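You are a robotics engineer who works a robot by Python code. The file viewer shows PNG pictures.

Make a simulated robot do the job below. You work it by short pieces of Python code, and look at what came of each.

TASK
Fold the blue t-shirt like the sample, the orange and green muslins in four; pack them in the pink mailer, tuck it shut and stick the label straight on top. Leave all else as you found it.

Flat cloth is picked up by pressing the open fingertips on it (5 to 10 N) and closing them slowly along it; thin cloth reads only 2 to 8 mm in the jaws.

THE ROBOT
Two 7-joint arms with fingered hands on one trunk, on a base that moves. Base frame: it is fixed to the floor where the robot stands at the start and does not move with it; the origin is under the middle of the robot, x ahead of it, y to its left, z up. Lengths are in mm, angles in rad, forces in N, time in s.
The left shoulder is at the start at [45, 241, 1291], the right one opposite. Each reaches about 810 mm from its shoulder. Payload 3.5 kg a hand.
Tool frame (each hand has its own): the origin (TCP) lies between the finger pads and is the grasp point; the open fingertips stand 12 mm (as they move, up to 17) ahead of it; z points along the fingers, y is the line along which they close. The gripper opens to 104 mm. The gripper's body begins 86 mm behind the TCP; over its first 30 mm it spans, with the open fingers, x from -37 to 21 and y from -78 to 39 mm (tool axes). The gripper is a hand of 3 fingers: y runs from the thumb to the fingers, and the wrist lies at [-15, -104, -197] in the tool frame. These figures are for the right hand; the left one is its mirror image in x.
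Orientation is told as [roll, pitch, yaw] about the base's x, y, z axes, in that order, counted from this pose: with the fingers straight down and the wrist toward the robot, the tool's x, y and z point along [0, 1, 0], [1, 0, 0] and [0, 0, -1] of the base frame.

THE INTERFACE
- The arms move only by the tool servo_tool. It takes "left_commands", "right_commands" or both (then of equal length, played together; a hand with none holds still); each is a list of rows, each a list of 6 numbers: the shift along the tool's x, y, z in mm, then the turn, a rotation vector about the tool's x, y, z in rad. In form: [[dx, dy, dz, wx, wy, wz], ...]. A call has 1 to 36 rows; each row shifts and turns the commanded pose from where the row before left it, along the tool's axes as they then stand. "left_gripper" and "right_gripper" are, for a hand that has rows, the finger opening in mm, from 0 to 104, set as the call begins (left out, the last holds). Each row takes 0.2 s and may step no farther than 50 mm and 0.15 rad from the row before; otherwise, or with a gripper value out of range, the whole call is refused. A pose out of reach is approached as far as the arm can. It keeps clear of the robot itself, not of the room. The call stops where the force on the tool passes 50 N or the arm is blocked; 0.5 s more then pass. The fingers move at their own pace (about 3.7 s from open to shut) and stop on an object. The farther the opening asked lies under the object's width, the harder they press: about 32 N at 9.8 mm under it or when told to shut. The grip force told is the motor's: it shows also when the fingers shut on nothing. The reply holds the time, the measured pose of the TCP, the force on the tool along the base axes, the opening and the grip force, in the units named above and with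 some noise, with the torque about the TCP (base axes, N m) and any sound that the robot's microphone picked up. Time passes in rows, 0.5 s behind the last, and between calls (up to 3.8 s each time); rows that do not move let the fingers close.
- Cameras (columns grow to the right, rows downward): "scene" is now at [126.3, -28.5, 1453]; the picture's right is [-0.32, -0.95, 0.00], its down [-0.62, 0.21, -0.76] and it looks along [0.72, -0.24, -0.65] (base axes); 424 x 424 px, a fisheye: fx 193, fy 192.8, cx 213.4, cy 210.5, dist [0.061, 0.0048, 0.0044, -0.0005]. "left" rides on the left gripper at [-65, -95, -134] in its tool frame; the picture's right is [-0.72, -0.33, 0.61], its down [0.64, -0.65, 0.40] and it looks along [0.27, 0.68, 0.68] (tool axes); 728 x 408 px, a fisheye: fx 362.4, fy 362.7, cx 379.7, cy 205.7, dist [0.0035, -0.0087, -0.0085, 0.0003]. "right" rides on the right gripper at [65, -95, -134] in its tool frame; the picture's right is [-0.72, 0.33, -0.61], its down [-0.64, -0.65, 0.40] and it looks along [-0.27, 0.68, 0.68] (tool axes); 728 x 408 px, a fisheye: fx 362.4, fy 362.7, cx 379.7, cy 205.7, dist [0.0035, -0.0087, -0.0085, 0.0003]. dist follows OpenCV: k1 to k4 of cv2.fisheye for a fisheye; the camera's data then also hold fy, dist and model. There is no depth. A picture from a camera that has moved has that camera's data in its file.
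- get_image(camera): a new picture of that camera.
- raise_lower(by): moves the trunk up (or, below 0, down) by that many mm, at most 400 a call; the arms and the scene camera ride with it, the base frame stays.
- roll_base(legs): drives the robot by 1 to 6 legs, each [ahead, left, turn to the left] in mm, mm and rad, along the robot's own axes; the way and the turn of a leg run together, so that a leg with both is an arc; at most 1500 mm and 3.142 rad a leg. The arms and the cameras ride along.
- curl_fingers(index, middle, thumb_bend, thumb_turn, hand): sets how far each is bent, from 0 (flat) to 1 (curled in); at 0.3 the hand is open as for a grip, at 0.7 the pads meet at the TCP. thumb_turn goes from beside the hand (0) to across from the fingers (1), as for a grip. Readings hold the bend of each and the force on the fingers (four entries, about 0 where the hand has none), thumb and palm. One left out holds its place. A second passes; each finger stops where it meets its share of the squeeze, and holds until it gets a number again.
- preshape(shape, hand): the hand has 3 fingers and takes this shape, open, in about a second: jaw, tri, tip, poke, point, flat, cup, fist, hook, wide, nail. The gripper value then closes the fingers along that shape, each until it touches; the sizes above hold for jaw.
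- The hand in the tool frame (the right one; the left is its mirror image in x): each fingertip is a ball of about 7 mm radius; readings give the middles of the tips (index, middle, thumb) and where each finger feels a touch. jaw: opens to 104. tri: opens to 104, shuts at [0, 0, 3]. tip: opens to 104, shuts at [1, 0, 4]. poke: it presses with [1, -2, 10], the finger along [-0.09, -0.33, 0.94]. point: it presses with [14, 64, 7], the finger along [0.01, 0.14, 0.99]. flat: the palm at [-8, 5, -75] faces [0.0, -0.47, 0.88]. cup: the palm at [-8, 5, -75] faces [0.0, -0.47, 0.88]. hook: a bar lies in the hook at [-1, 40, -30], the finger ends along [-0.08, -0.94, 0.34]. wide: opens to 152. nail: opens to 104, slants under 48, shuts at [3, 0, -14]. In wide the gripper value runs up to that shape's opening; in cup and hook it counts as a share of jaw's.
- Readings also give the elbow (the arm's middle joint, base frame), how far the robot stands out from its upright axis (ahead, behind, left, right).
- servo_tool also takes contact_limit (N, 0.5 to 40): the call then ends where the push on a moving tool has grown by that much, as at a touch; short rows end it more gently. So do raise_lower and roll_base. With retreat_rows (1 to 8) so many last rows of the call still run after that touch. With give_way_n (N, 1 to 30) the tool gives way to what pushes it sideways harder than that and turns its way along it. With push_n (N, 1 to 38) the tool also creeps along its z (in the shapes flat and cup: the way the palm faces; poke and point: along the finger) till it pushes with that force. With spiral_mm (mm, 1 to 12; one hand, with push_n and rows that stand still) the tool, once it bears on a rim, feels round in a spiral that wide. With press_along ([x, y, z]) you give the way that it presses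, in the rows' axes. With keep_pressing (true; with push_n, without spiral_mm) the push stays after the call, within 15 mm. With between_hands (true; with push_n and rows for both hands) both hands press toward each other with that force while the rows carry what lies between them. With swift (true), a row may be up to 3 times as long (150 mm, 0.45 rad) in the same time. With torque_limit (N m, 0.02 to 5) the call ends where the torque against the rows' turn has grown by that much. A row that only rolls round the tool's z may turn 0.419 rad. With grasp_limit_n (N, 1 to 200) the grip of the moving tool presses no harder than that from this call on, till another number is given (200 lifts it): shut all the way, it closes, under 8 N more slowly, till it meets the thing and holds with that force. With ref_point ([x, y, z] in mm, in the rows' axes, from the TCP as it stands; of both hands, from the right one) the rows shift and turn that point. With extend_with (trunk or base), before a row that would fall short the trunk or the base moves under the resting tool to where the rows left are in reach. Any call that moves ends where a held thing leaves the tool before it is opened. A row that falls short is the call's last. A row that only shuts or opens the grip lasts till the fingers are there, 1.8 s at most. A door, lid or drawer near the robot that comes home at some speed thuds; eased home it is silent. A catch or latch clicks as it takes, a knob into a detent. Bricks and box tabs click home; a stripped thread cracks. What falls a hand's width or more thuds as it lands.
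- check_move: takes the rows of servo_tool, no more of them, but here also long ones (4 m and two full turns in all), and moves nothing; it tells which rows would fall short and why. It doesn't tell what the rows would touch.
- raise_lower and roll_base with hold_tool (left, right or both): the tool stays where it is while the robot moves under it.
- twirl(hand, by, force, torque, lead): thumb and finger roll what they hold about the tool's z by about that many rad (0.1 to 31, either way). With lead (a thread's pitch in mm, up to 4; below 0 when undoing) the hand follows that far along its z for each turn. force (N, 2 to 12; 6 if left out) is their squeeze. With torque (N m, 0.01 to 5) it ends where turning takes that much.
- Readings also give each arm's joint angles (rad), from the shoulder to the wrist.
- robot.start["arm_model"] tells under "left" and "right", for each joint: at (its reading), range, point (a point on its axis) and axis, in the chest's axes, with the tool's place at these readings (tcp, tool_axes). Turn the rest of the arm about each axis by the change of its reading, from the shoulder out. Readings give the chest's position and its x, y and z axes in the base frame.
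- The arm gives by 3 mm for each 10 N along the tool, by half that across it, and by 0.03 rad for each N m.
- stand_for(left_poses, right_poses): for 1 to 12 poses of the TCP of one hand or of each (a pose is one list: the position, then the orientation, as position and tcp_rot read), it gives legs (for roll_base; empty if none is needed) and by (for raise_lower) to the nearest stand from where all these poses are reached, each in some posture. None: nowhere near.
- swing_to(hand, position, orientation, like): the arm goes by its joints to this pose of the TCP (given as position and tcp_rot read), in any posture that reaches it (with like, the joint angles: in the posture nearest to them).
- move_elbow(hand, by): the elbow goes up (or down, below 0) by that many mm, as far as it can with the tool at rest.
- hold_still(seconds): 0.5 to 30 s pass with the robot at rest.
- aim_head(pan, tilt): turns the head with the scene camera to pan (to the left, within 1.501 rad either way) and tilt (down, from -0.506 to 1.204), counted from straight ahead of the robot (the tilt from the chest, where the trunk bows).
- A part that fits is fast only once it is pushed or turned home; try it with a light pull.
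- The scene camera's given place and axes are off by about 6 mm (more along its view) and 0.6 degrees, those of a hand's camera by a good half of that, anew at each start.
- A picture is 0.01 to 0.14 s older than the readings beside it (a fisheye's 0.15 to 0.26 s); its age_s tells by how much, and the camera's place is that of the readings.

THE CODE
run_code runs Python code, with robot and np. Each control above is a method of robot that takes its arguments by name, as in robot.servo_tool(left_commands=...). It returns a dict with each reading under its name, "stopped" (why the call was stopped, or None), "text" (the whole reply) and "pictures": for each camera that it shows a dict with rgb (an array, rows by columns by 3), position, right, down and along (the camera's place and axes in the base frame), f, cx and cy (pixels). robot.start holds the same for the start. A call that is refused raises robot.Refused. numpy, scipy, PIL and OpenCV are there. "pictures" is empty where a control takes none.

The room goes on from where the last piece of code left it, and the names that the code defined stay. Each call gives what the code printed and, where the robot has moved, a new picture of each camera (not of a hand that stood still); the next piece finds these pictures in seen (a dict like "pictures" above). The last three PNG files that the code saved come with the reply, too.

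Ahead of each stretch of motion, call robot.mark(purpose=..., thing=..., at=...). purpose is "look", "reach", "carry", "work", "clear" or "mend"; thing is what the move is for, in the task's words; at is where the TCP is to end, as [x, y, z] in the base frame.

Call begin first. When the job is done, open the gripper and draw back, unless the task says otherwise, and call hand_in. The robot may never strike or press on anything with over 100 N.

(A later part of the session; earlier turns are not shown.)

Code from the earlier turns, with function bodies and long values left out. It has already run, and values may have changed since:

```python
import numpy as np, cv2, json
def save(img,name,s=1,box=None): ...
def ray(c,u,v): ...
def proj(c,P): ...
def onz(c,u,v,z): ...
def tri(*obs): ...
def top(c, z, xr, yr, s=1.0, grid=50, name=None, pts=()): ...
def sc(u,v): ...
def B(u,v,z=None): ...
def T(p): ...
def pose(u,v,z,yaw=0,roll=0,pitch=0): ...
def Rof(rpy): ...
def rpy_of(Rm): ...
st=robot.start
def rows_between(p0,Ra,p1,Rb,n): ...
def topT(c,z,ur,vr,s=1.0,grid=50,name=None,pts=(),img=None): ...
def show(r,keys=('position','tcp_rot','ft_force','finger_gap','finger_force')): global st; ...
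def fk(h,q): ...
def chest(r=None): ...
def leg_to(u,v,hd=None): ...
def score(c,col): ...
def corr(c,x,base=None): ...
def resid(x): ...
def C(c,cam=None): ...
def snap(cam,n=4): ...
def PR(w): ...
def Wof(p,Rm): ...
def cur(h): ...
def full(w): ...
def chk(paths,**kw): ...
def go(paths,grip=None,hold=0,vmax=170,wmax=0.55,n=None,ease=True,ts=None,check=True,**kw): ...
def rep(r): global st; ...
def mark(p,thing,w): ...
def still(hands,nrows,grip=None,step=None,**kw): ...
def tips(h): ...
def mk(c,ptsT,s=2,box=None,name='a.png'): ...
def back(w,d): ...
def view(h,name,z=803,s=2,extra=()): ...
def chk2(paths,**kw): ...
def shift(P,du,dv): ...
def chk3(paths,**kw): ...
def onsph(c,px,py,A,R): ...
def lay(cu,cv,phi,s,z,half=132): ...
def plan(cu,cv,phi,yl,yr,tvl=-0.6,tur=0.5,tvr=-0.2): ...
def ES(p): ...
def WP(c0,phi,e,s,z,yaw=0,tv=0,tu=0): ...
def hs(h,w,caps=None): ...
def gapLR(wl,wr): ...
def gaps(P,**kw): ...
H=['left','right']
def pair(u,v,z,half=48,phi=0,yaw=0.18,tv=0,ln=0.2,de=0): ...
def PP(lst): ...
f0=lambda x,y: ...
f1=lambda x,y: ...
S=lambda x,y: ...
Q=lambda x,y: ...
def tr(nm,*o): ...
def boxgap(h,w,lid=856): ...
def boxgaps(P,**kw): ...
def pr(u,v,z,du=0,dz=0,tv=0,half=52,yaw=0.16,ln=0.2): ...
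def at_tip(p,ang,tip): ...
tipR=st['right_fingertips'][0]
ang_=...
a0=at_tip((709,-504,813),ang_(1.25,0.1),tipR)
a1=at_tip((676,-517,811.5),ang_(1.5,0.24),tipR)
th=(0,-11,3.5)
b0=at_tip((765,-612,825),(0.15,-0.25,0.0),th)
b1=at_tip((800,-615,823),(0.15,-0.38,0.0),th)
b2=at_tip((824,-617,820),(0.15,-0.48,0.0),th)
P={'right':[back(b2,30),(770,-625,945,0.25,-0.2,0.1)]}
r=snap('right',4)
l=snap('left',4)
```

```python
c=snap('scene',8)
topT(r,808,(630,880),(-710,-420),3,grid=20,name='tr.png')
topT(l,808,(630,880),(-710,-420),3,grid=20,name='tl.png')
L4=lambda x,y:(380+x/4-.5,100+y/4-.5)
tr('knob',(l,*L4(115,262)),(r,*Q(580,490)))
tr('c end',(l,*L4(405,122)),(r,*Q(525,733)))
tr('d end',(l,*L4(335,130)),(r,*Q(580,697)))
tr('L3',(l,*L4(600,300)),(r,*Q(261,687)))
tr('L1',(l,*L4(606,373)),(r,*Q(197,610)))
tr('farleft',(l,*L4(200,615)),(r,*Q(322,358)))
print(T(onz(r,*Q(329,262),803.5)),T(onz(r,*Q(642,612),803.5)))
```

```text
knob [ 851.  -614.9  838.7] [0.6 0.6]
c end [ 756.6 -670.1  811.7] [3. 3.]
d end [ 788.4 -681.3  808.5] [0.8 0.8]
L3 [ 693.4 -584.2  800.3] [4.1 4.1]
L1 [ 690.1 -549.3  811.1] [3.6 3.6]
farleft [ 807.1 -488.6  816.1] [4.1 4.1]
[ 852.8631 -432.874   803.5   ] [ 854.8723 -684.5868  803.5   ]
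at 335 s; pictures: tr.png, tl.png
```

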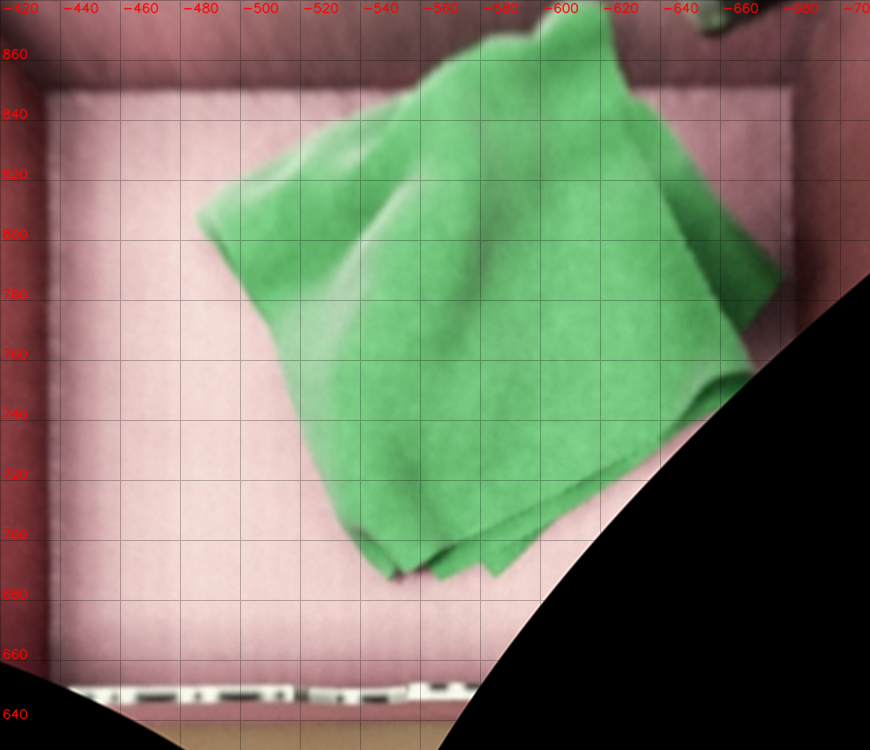

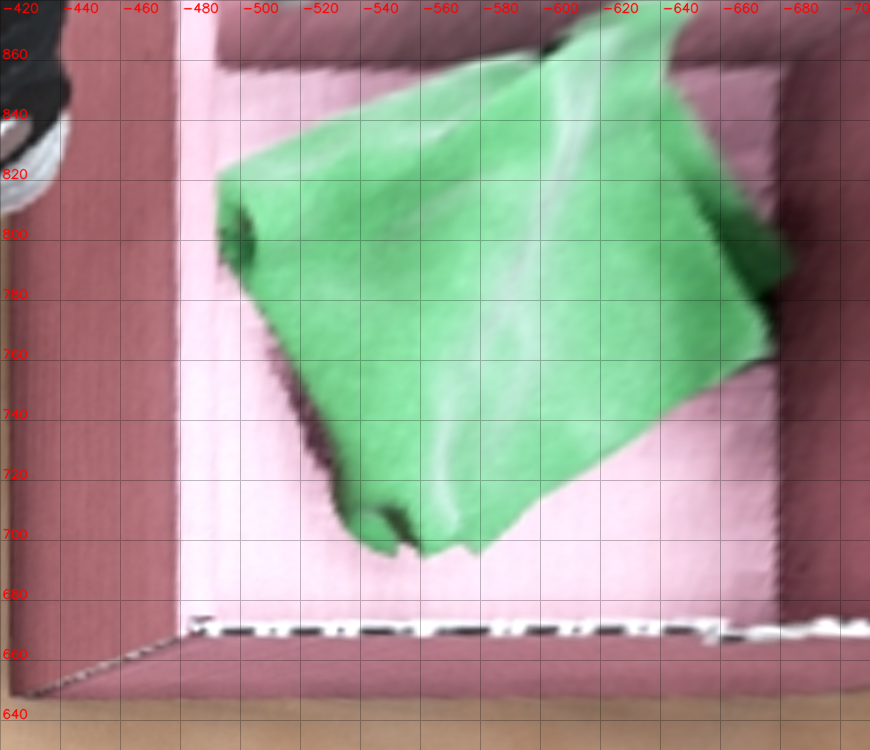

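```python
def safe(P,m=3,**kw):
    g=boxgaps(P,**kw); print(g)
    assert min(min(x.values()) for x in g.values())>=m
def rotp(p,piv,a):
    d=np.array(p)-piv; return np.array(piv)+[d[0]*np.cos(a)-d[1]*np.sin(a),d[0]*np.sin(a)+d[1]*np.cos(a)]
piv=np.array([800,-520]); p0=(796,-632)
W=[tuple(rotp(p0,piv,-a))+(816.5,0.5-a,0,-0.08) for a in (0,0.15,0.3,0.44)]
print(np.round(W,2))
safe({'right':[back(W[0],50),back(W[0],8)]+W})
mark('mend','green muslin',W[-1][:3])
go({'right':[back(W[0],50),back(W[0],8)]},vmax=110,grip={'right':26})
still(['right'],4,step={'right':[[0,0,4,0,0,0],[0,0,2,0,0,0]]},push_n=5)
z0=cur('right')[2]; print(tips('right'))
W=[w[:2]+(z0,)+w[3:] for w in W]
go({'right':W[1:]},vmax=45,wmax=0.35,push_n=5)
r=snap('right',2); save(r['rgb'],'r0.png',1.6)
l=snap('left',4); topT(l,808,(630,880),(-710,-420),3,grid=20,name='tl.png')
```

```text
[[ 796.   -632.    816.5     0.5     0.     -0.08]
 [ 779.31 -630.14  816.5     0.35    0.     -0.08]
 [ 763.08 -625.82  816.5     0.2     0.     -0.08]
 [ 748.68 -619.63  816.5     0.06    0.     -0.08]]
{'right': {'front': 20, 'back': 17, 'L': 96, 'R': 7, 'lid': 14}}
  l [ 709.8 -375.  1000.5] ang[-1.   -0.   -0.15] F[-0.5  0.9  0.5] gap 31.2 gf 0.0 ff [0.0, 0.0, 0.1]
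  r [ 796.  -631.4  824.8] ang[ 0.5   0.   -0.08] F[0.2 0.3 0.2] gap 24.7 gf 0.0 ff [0.0, 0.0, 0.0]
  l [ 709.2 -375.  1000.5] ang[-1.   -0.   -0.15] F[-0.7  0.8  0.3] gap 31.2 gf 0.1 ff [0.1, 0.0, 0.0]
  r [ 797.  -632.2  817.4] ang[ 0.5  -0.   -0.08] F[-0.5 -0.2  6.3] gap 27.7 gf 0.0 ff [0.0, 0.1, 0.0]
[[ 813.4 -623.3  814. ]
 [ 798.3 -638.4  865.2]
 [ 778.8 -642.6  815.5]]
  l [ 709.4 -375.1 1000.6] ang[-1.   -0.   -0.15] F[-0.6  0.6  0.3] gap 31.2 gf 0.2 ff [0.1, 0.1, 0.0]
  r [ 749.2 -620.2  817.1] ang[ 0.06  0.   -0.08] F[ 2.3 -0.7  5.4] gap 20.9 gf 0.9 ff [0.0, 0.0, 0.0]
at 341 s; pictures: scene, right, r0.png, tl.png
```

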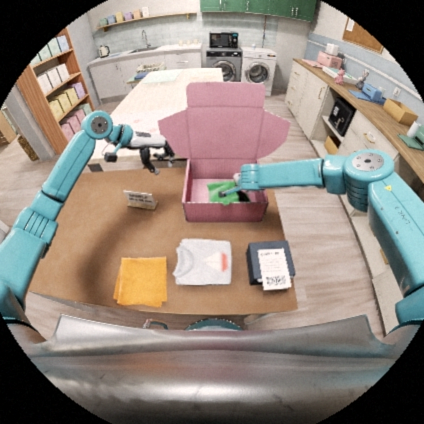

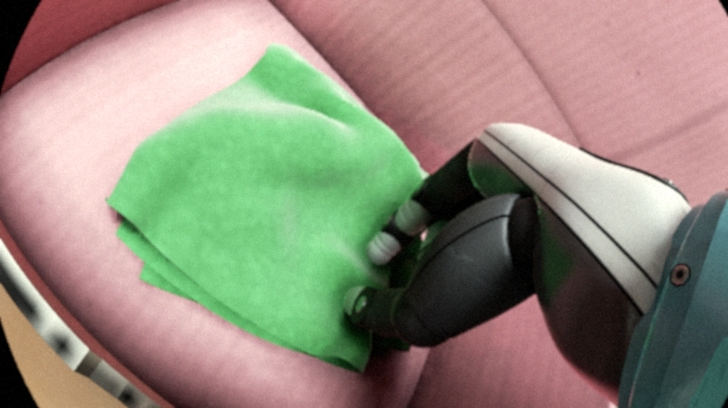

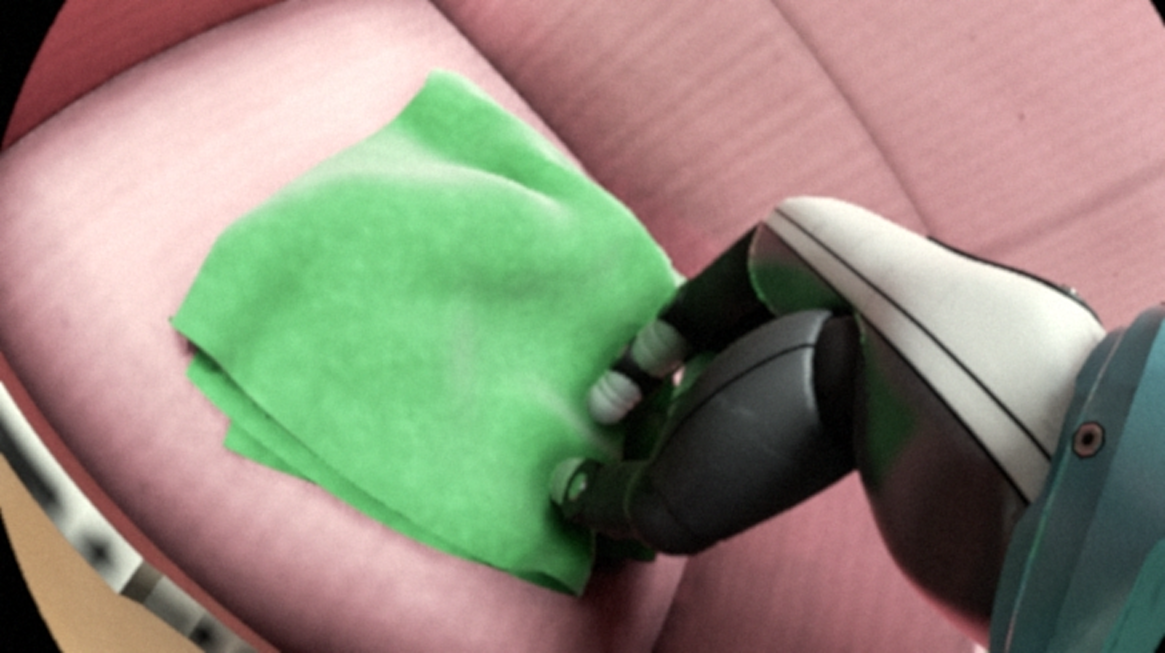

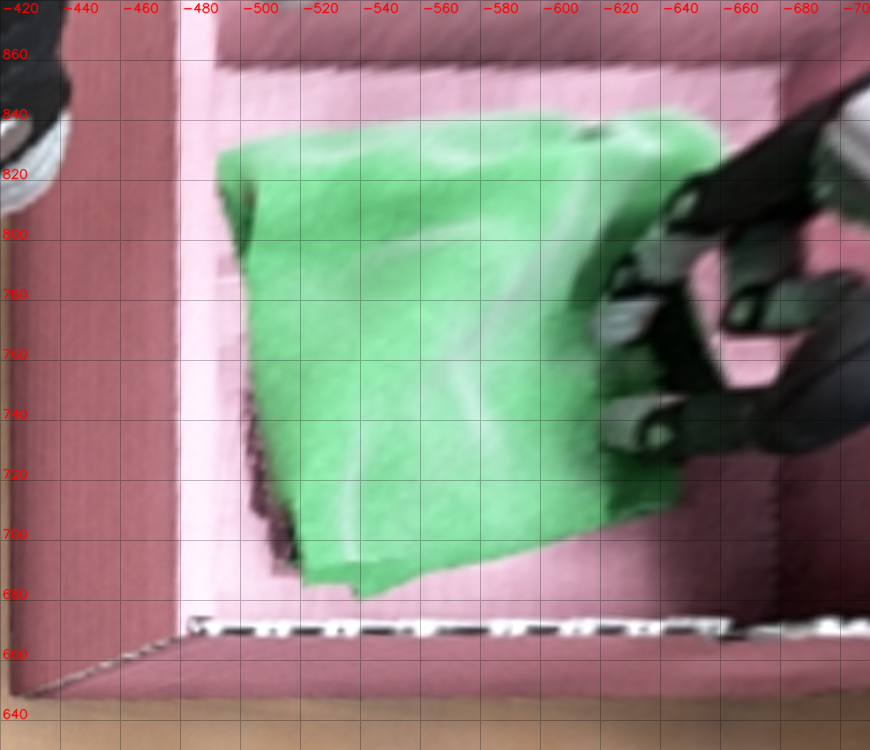

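```python
c=snap('scene',12); topT(c,808,(330,560),(-420,-190),4,grid=20,name='t.png')
GL=(492,-252,814,-0.15,0,-0.15); GR=(492,-368,814,0.15,0,0.15)
P={'left':[(680,-330,1000,-0.7,0,-0.15),(600,-280,980,-0.4,0,-0.15),(520,-250,900,-0.2,0,-0.15),GL,(470,-252,900,-0.15,-0.1,-0.15),(520,-330,1050,-0.15,-0.4,-0.15),(700,-505,1080,-0.15,-0.35,-0.15)],
   'right':[(745,-615,950,0.1,0,0),(620,-500,970,0.15,0,0.1),(520,-390,900,0.15,0,0.15),GR,(470,-368,900,0.15,-0.1,0.15),(520,-446,1050,0.15,-0.4,0.15),(700,-621,1080,0.15,-0.35,0.15)]}
print(gaps(P),chk3(P))
```

```text
[153, 154, 155, 164, 179, 193, 200, 199, 187, 161, 139, 118, 96, 74, 55, 39, 25, 14, 11, 11, 11, 11, 11, 11, 11, 11, 11, 11, 11, 11, 11, 11, 11, 11, 11] ['left rows 20, 21, 22, 23, 24, 25 at [470.5, -252.0, 889.8, -0.2, -0.1, -0.2] joint 4 at its end (1 is at the  9.0 mm and 0.017 rad', "right rows 21, 22, 23, 24 at [471.4, -370.3, 922.8, 0.2, -0.1, 0.2] the arm would meet the robot's b 33.0 mm and 0.052 rad"]
at 341 s; pictures: scene, t.png
```

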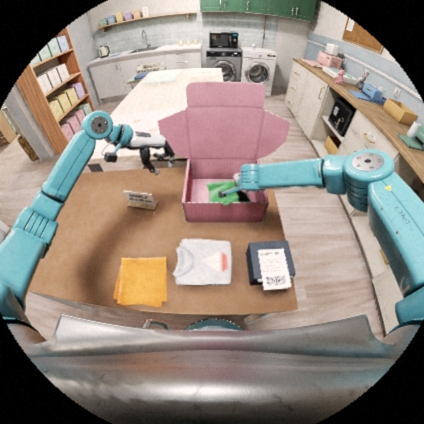

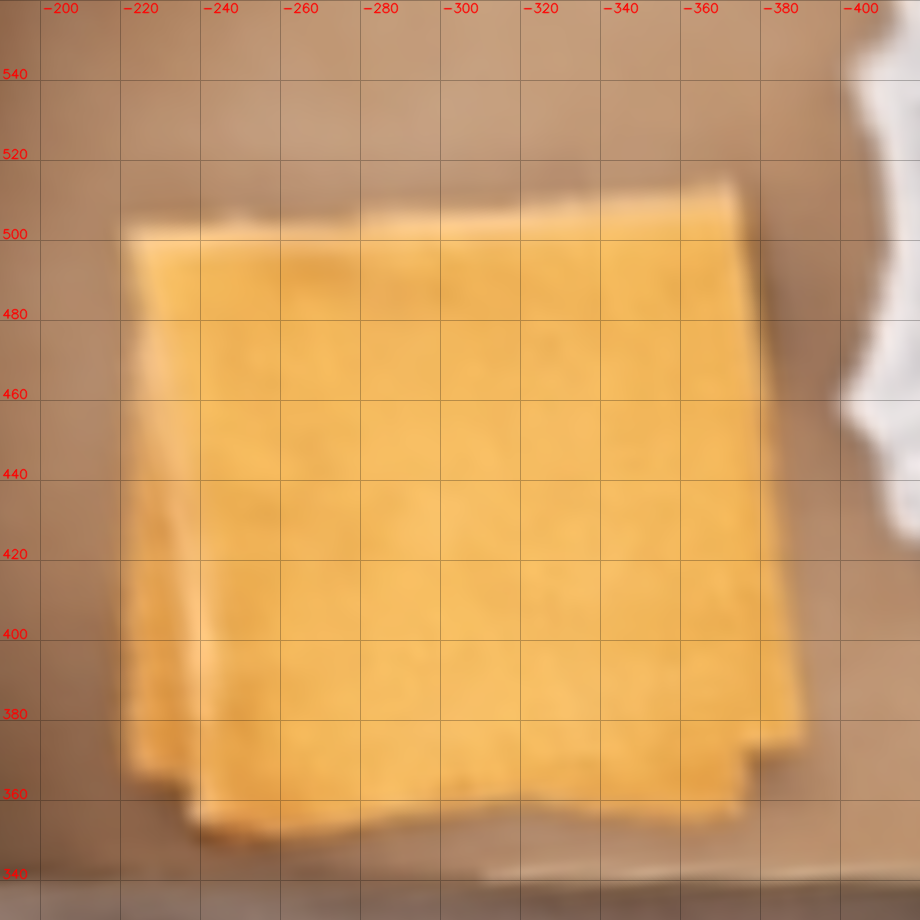

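```python
GL=(491,-243,814,-0.15,0,-0.15); GR=(498,-355,814,0.15,0,0.15)
U0,V0=20,-400; b=T(np.r_[st['robot x, y, heading'][:2],0]); du,dv=b[0]-U0,b[1]-V0
preL=shift([(491,-235,965,-0.2,-0.1,-0.15)],du,dv)[0]; preR=shift([(498,-363,965,0.2,-0.1,0.15)],du,dv)[0]
P={'left':[(705,-372,998,-0.9,0,-0.15),(670,-362,985,-0.55,-0.05,-0.15),preL],'right':[(750,-618,850,0.06,0,-0.05),(735,-585,960,0.12,-0.05,0.08),preR]}
Pc={'left':P['left']+shift([GL,(470,-243,900,-0.15,-0.1,-0.15),(520,-265,1075,-0.15,-0.4,-0.15)],du,dv),'right':P['right']+shift([GR,(477,-355,900,0.15,-0.1,0.15),(527,-377,1075,0.15,-0.4,0.15)],du,dv)}
print(gaps(P),chk3(Pc)); safe(P)
```

```text
[153, 151, 148, 145, 151, 155, 150, 136, 108, 74, 47, 35] ok
{'left': {'front': 80, 'back': 168, 'L': 80, 'R': 306, 'lid': 104}, 'right': {'front': 21, 'back': 65, 'L': 66, 'R': 34, 'lid': 62}}
at 341 s; pictures: scene
```

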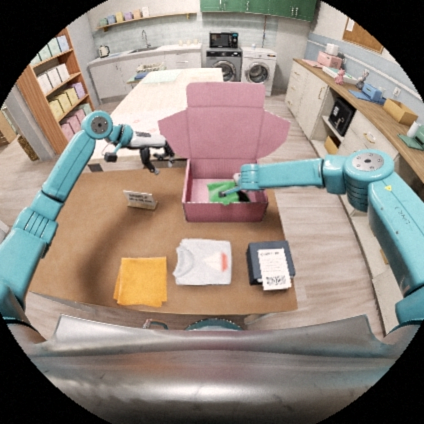

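```python
mark('reach','orange muslin',GR[:3])
go(P,vmax=150,wmax=0.7,grip={'left':30,'right':30})
rep(robot.roll_base(legs=[leg_to(U0,V0)]))
c=snap('scene',4)
GL=(491,-243,814,-0.15,0,-0.15); GR=(498,-355,814,0.15,0,0.15)
P={'left':[back(GL,80),back(GL,34)],'right':[back(GR,80),back(GR,34)]}
print(gaps(P))
go(P,vmax=140)
l=view('left','l.png',z=803,s=1.8); r=view('right','r.png',z=803,s=1.8)
topT(l,810,(400,560),(-400,-200),4,grid=20,name='tl.png')
```

```text
l [ 616.8 -359.1  965.3] ang[-0.2  -0.1  -0.15] F[-0.3  0.9  0.5] gap 31.2 gf 0.0 ff [0.0, 0.0, 0.0]
  r [ 622.3 -485.8  961.8] ang[ 0.2  -0.09  0.15] F[ 1.  -0.2  0.1] gap 29.3 gf 0.1 ff [0.0, 0.0, 0.0]
  l [ 487.8 -238.8  965.5] ang[-0.2  -0.1  -0.15] F[-0.3  1.4  0.1] gap 31.2 gf 0.1 ff [0.0, 0.1, 0.0]
  r [ 493.6 -365.8  961.8] ang[ 0.2  -0.09  0.15] F[0.4 0.  0.2] gap 29.3 gf 0.0 ff [0.0, 0.0, 0.0]
[33, 33, 33, 32, 30, 22, 18]
  l [ 490.8 -237.9  847.3] ang[-0.15 -0.   -0.15] F[-0.3  0.6  0.6] gap 31.2 gf 0.0 ff [0.0, 0.1, 0.1]
  r [ 498.5 -360.1  848.2] ang[ 0.15 -0.    0.15] F[0.5 0.2 0.1] gap 29.3 gf 0.2 ff [0.0, 0.0, 0.0]
left lands [[512.7, -247.6, 803.0], [467.2, -239.8, 803.0]]
right lands [[519.8, -350.9, 803.0], [475.8, -358.1, 803.0]]
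at 348 s; pictures: scene, right, left, l.png, r.png, tl.png
```

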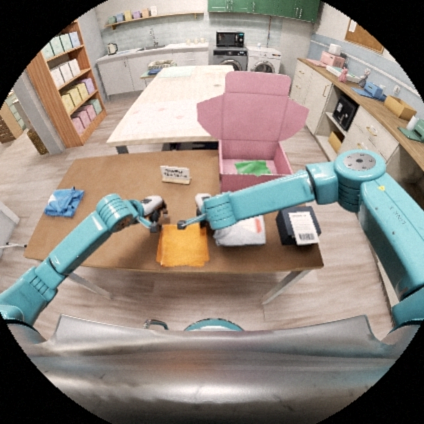

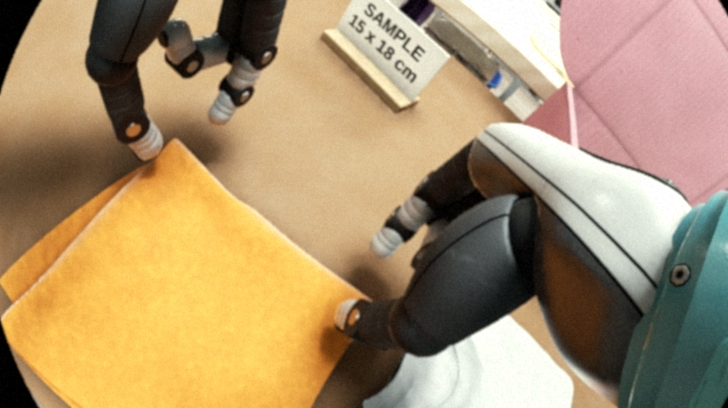

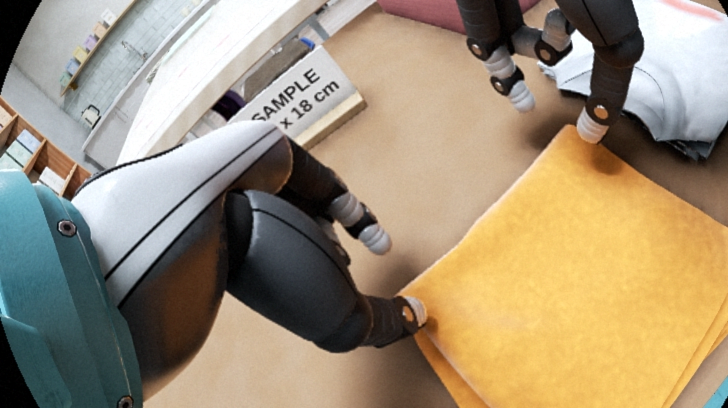

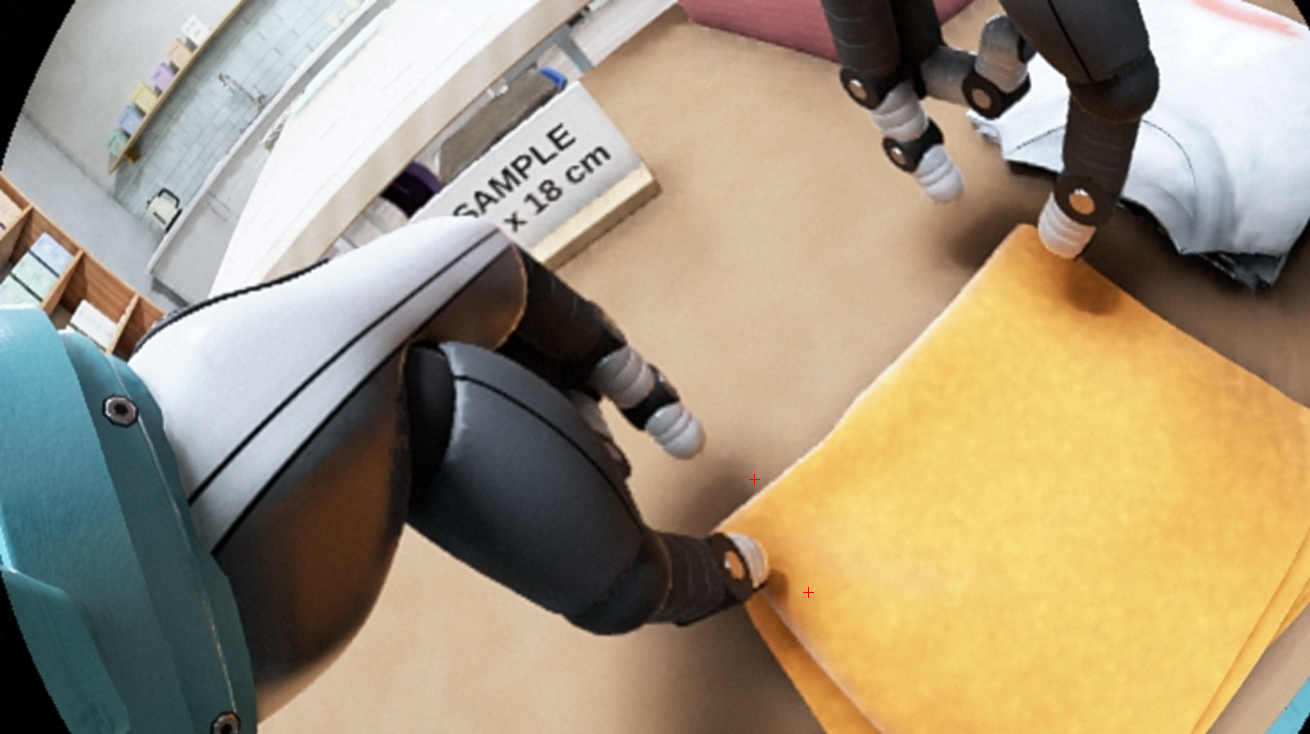

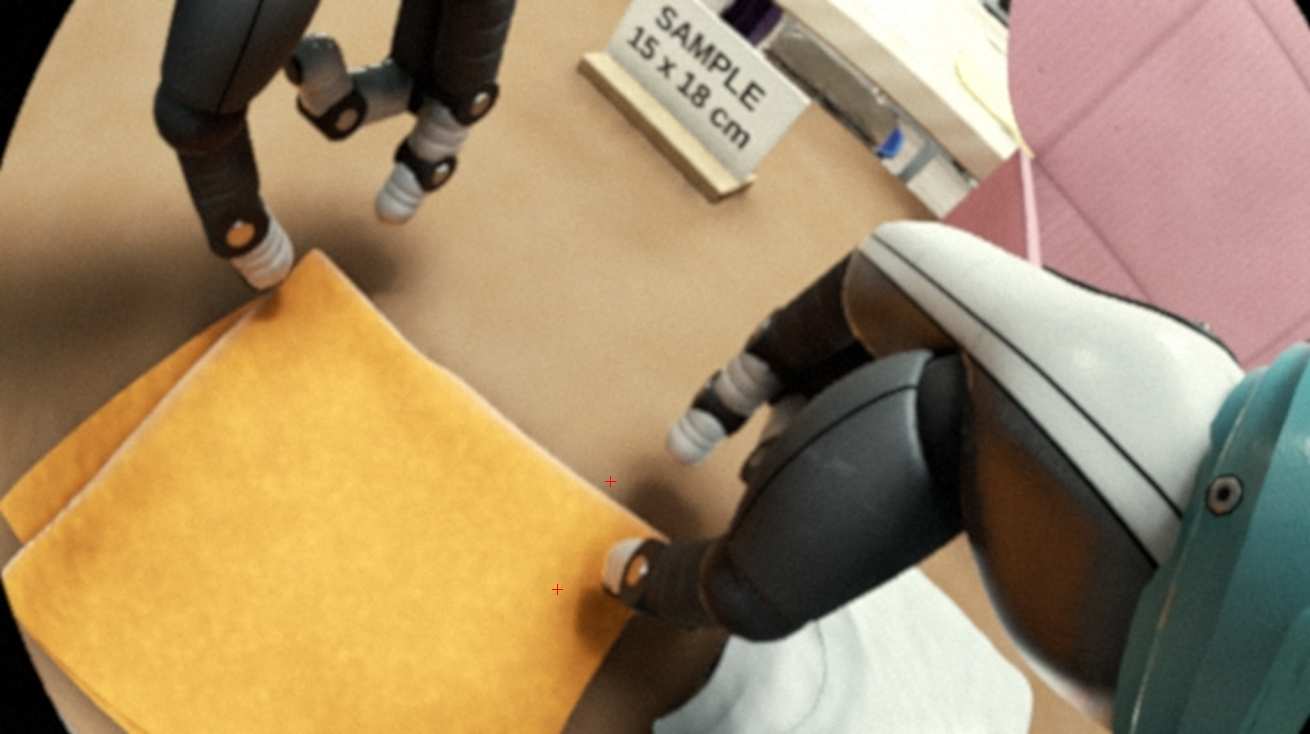

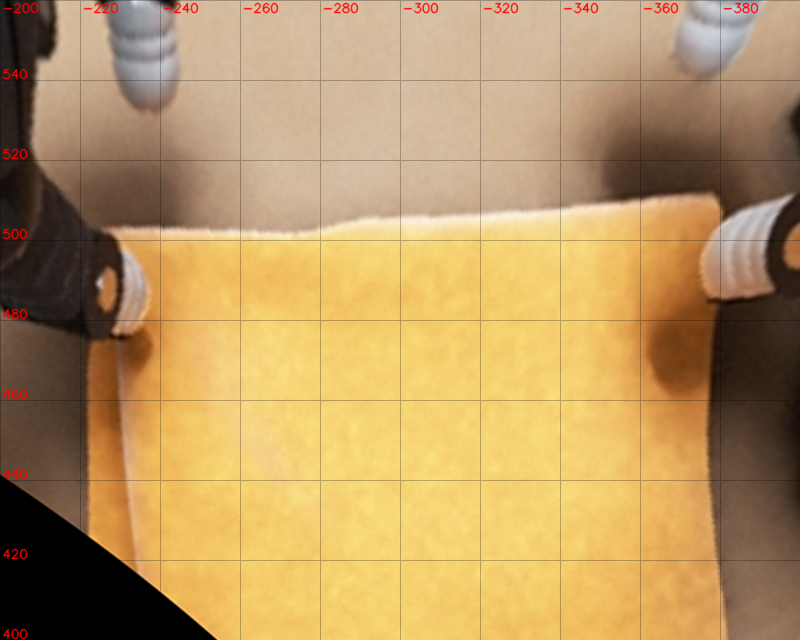

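```python
GL=(486.5,-245,814,-0.12,0,-0.2); GR=(493,-346,814,0.19,0,0.2)
P={'left':[back(GL,20),back(GL,7)],'right':[back(GR,20),back(GR,7)]}
print(gaps(P))
go(P,vmax=70,grip={'left':33,'right':33})
still(H,4,step={h:[[0,0,4,0,0,0],[0,0,2,0,0,0]] for h in H},push_n=7)
print(tips('left')[[0,2]],tips('right')[[0,2]])
l=snap('left',2); save(l['rgb'],'l0.png',1.6)
still(H,10,grip={'left':0,'right':0},step={h:[[0,-2.5,0,0,0,0]]*6 for h in H},push_n=7,grasp_limit_n=13)
print(st['left_fingertips'],st['right_fingertips'])
l=snap('left',2); save(l['rgb'],'l.png',1.8); r=snap('right',2); save(r['rgb'],'r.png',1.8)
```

```text
[19, 22, 19, 15]
  l [ 486.6 -243.6  821. ] ang[-0.12  0.   -0.2 ] F[-0.7  0.8  1.3] gap 32.7 gf 0.0 ff [0.1, 0.1, 0.1]
  r [ 492.2 -347.6  820.3] ang[0.18 0.01 0.2 ] F[0.5 0.2 0.5] gap 33.1 gf 0.1 ff [0.0, 0.1, 0.0]
  l [ 486.3 -245.1  814.4] ang[-0.12  0.   -0.2 ] F[-0.2  1.2  5.4] gap 33.1 gf 0.2 ff [0.0, 0.0, 0.0]
  r [ 493.3 -345.8  815.6] ang[0.19 0.01 0.2 ] F[ 0.6 -1.8  8. ] gap 32.7 gf 0.1 ff [0.1, 0.0, 0.1]
[[ 508.8 -248.4  810.9]
 [ 461.2 -243.4  811.1]] [[ 516.6 -340.3  811.7]
 [ 470.1 -350.2  811.2]]
  l [ 472.9 -243.9  814.4] ang[-0.12 -0.   -0.2 ] F[2.  0.2 6.4] gap 0.0 gf 12.9 ff [0.0, 0.0, 0.1]
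  r [ 479.3 -347.   815.6] ang[ 0.19 -0.01  0.2 ] F[2.1 1.9 7. ] gap 0.0 gf 12.5 ff [0.0, 0.0, 0.0]
[[-1.6, 5.3, 4.4], [8.4, -4.8, -54.0], [-2.2, -10.0, 3.0]] [[1.7, 12.0, 5.0], [-8.3, -2.5, -54.6], [0.9, -5.3, 2.5]]
at 353 s; pictures: scene, right, left, l0.png, l.png, r.png
```

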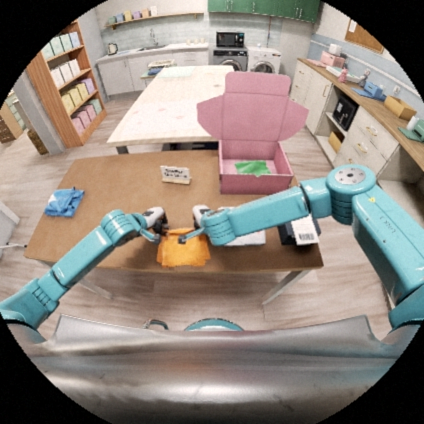

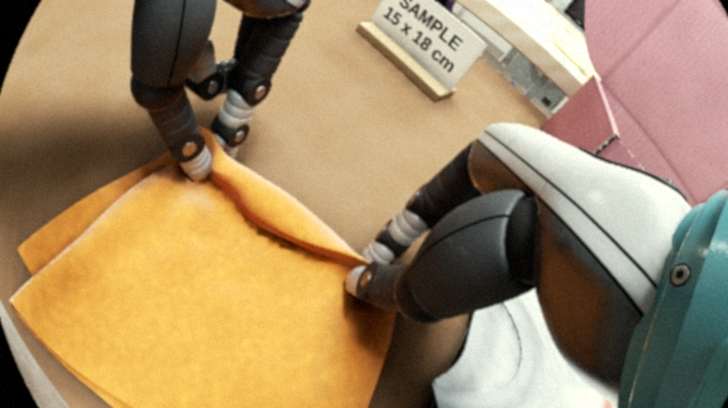

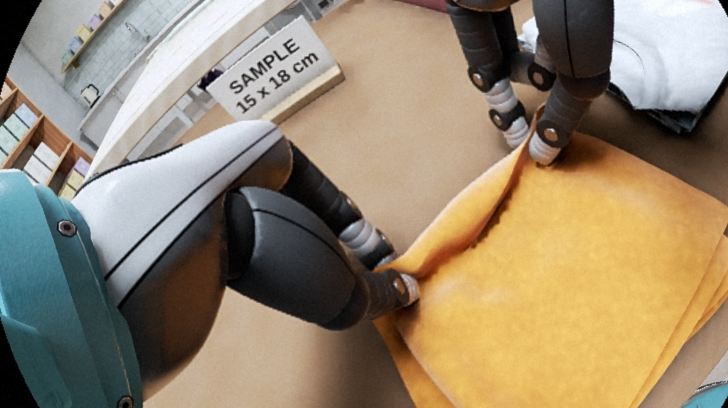

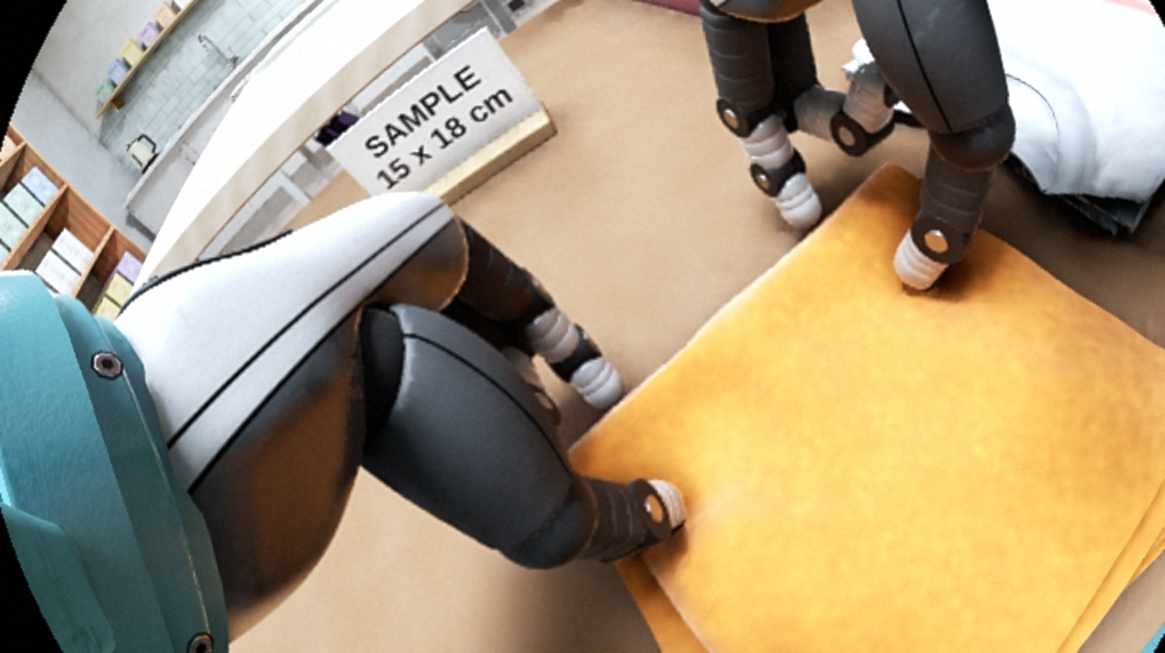

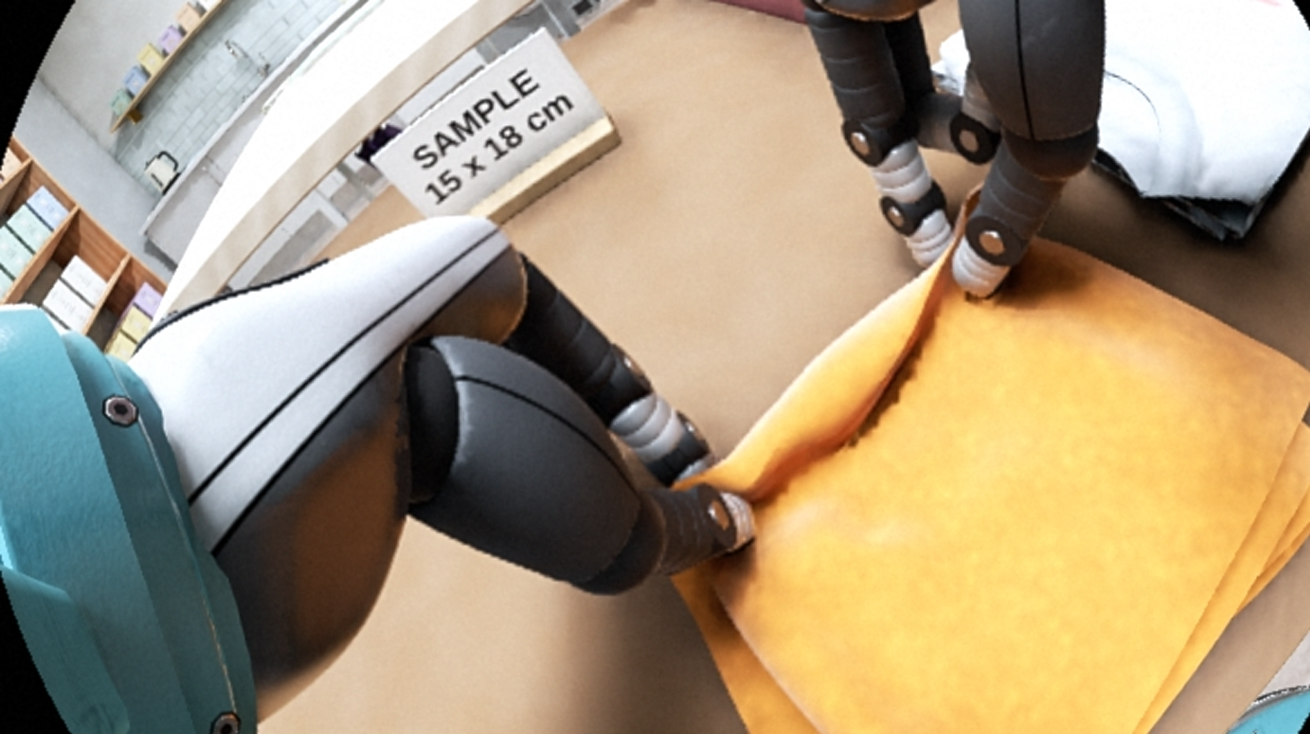

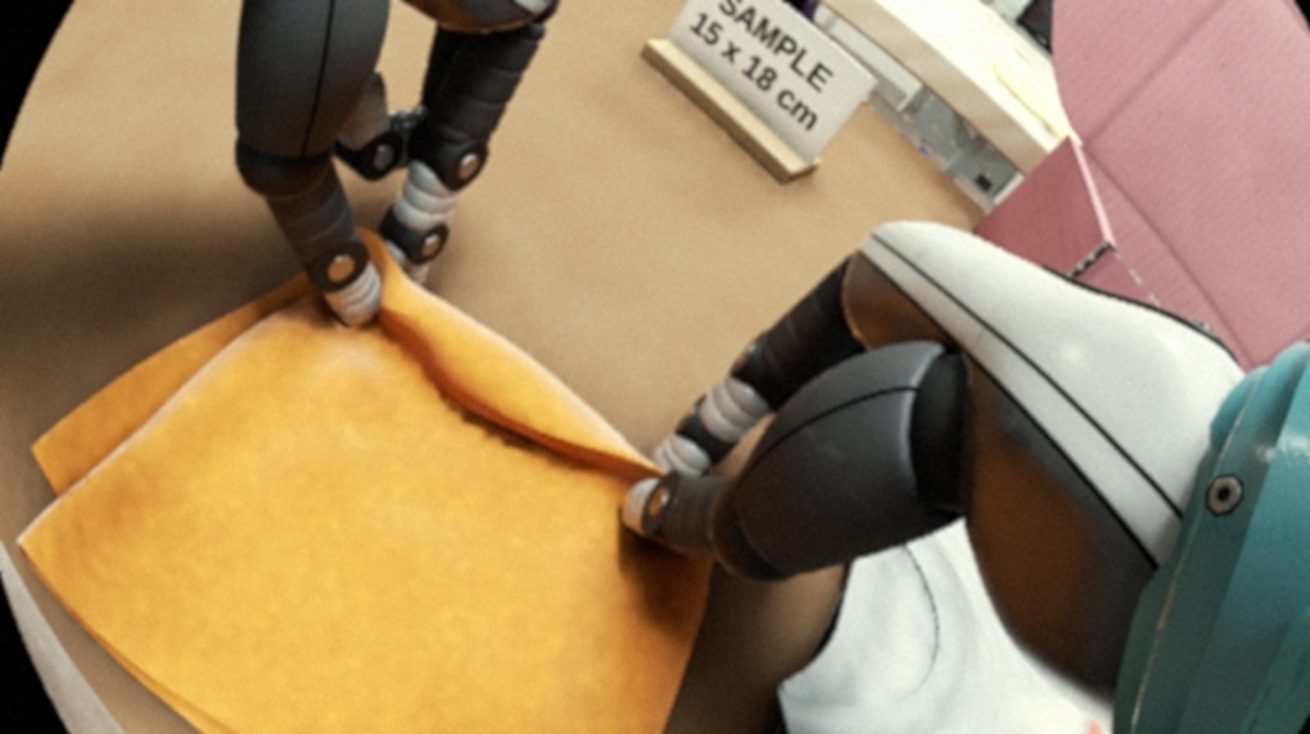

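```python
mark('carry','orange muslin',(470,-347,905))
P={'left':[(470,-244,860,-0.14,-0.05,-0.2),(466,-244,912,-0.15,-0.1,-0.2)],'right':[(474,-347,860,0.18,-0.05,0.2),(468,-347,912,0.17,-0.1,0.2)]}
go(P,vmax=110)
l=snap('left',3); save(l['rgb'],'l.png',1.8); r=snap('right',3); save(r['rgb'],'r.png',1.8)
c=snap('scene',6); save(c['rgb'],'s.png',10,(135,190,235,280))
```

```text
l [ 464.8 -244.3  908.6] ang[-0.15 -0.1  -0.2 ] F[-0.1  1.2  0. ] gap 0.0 gf 12.7 ff [0.0, 0.0, 0.0]
  r [ 468.1 -348.6  908.2] ang[ 0.17 -0.09  0.2 ] F[ 0.7  0.4 -0.5] gap 0.0 gf 13.1 ff [0.0, 0.0, 0.1]
at 356 s; pictures: scene, right, left, l.png, r.png, s.png
```

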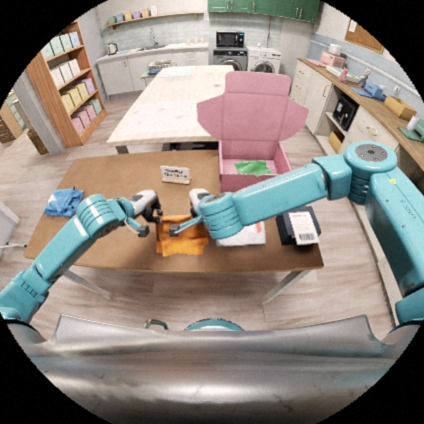

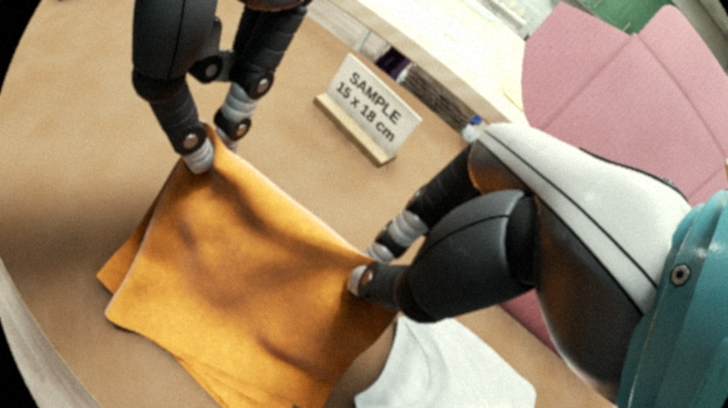

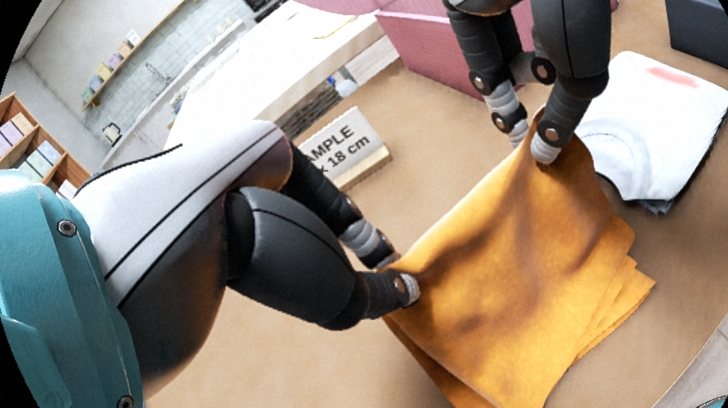

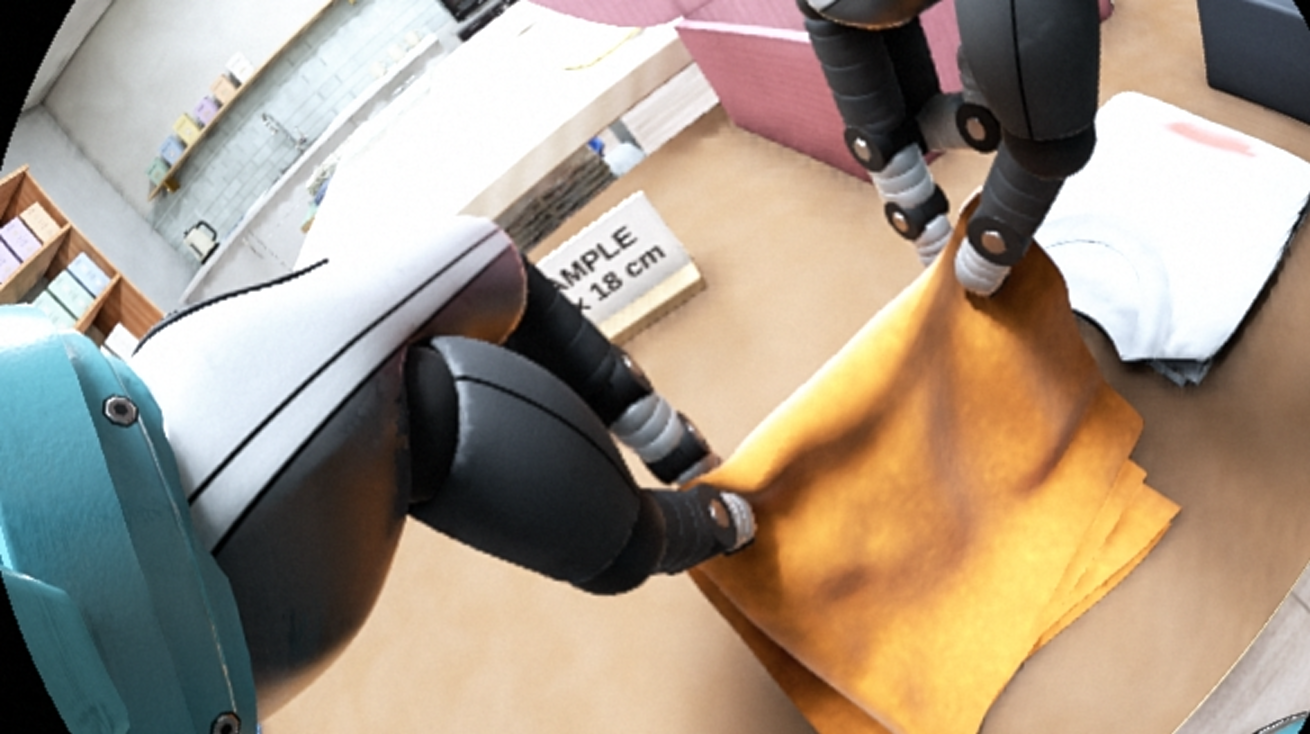

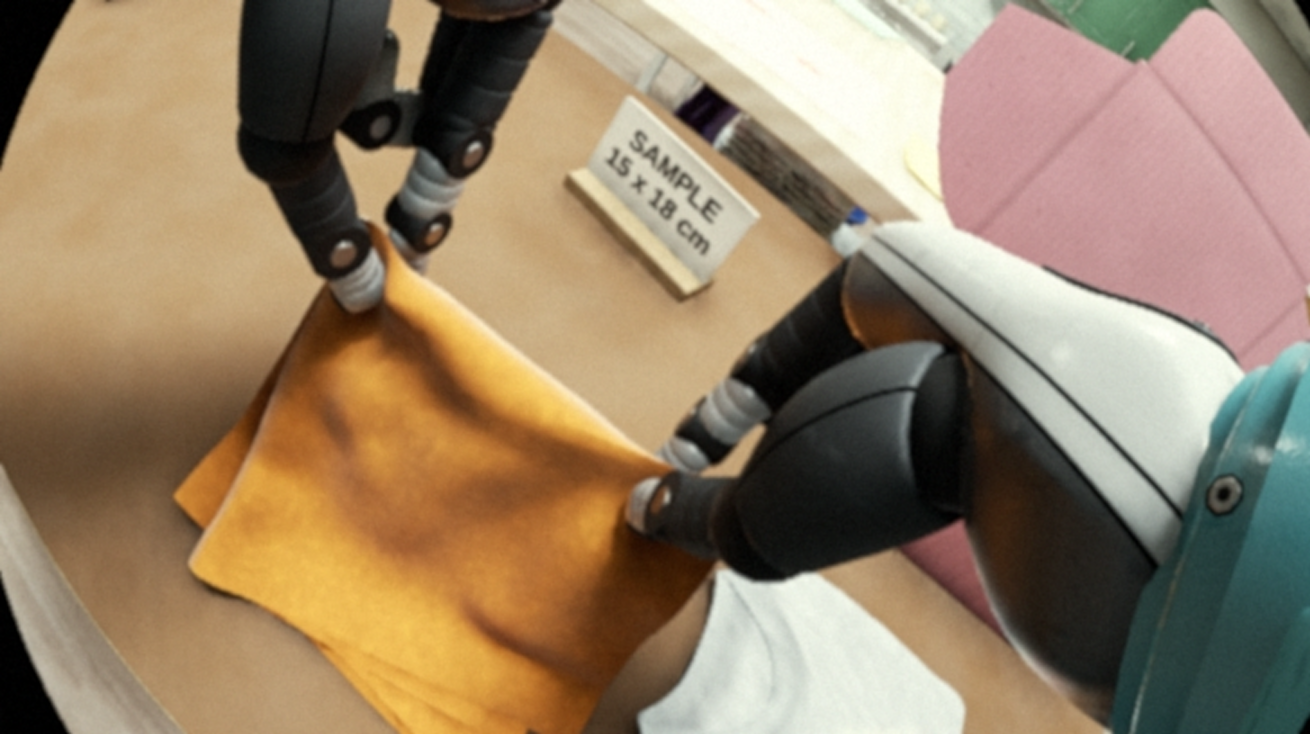

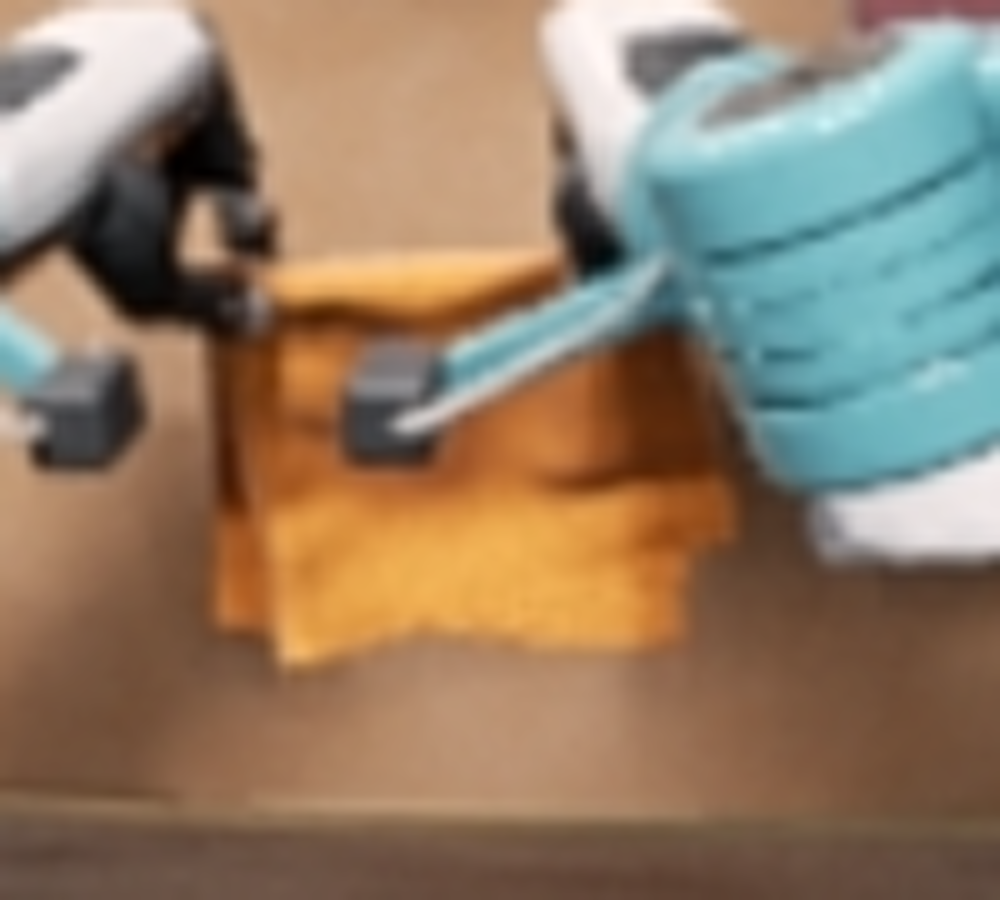

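```python
for nm,q in {'L1':(1143,425),'L2':(1147,475),'L3':(1180,510)}.items():
    print(nm,[T(onz(l,*Q(*q),z)).round()[:2].tolist() for z in (803,810,820)])
tr('L1',(l,*Q(1143,425)),(c,135+73.2-.5,190+54.2-.5))
tr('L3',(l,*Q(1180,510)),(c,135+68.5-.5,190+64.2-.5))
print(T(onz(r,*Q(190,568),808)),T(onz(r,*Q(173,497),804)))
save(l['rgb'],'l.png',6,(540,170,680,380))
```

```text
L1 [[432.0, -387.0], [430.0, -383.0], [426.0, -378.0]]
L2 [[417.0, -371.0], [414.0, -368.0], [412.0, -364.0]]
L3 [[397.0, -369.0], [395.0, -366.0], [393.0, -361.0]]
L1 [ 431.5 -386.   805.4] [0.3 0.3]
L3 [ 398.4 -371.1  799. ] [1. 1.]
[ 381.6505 -246.016   808.    ] [ 394.7896 -219.2431  804.    ]
at 356 s; pictures: l.png
```

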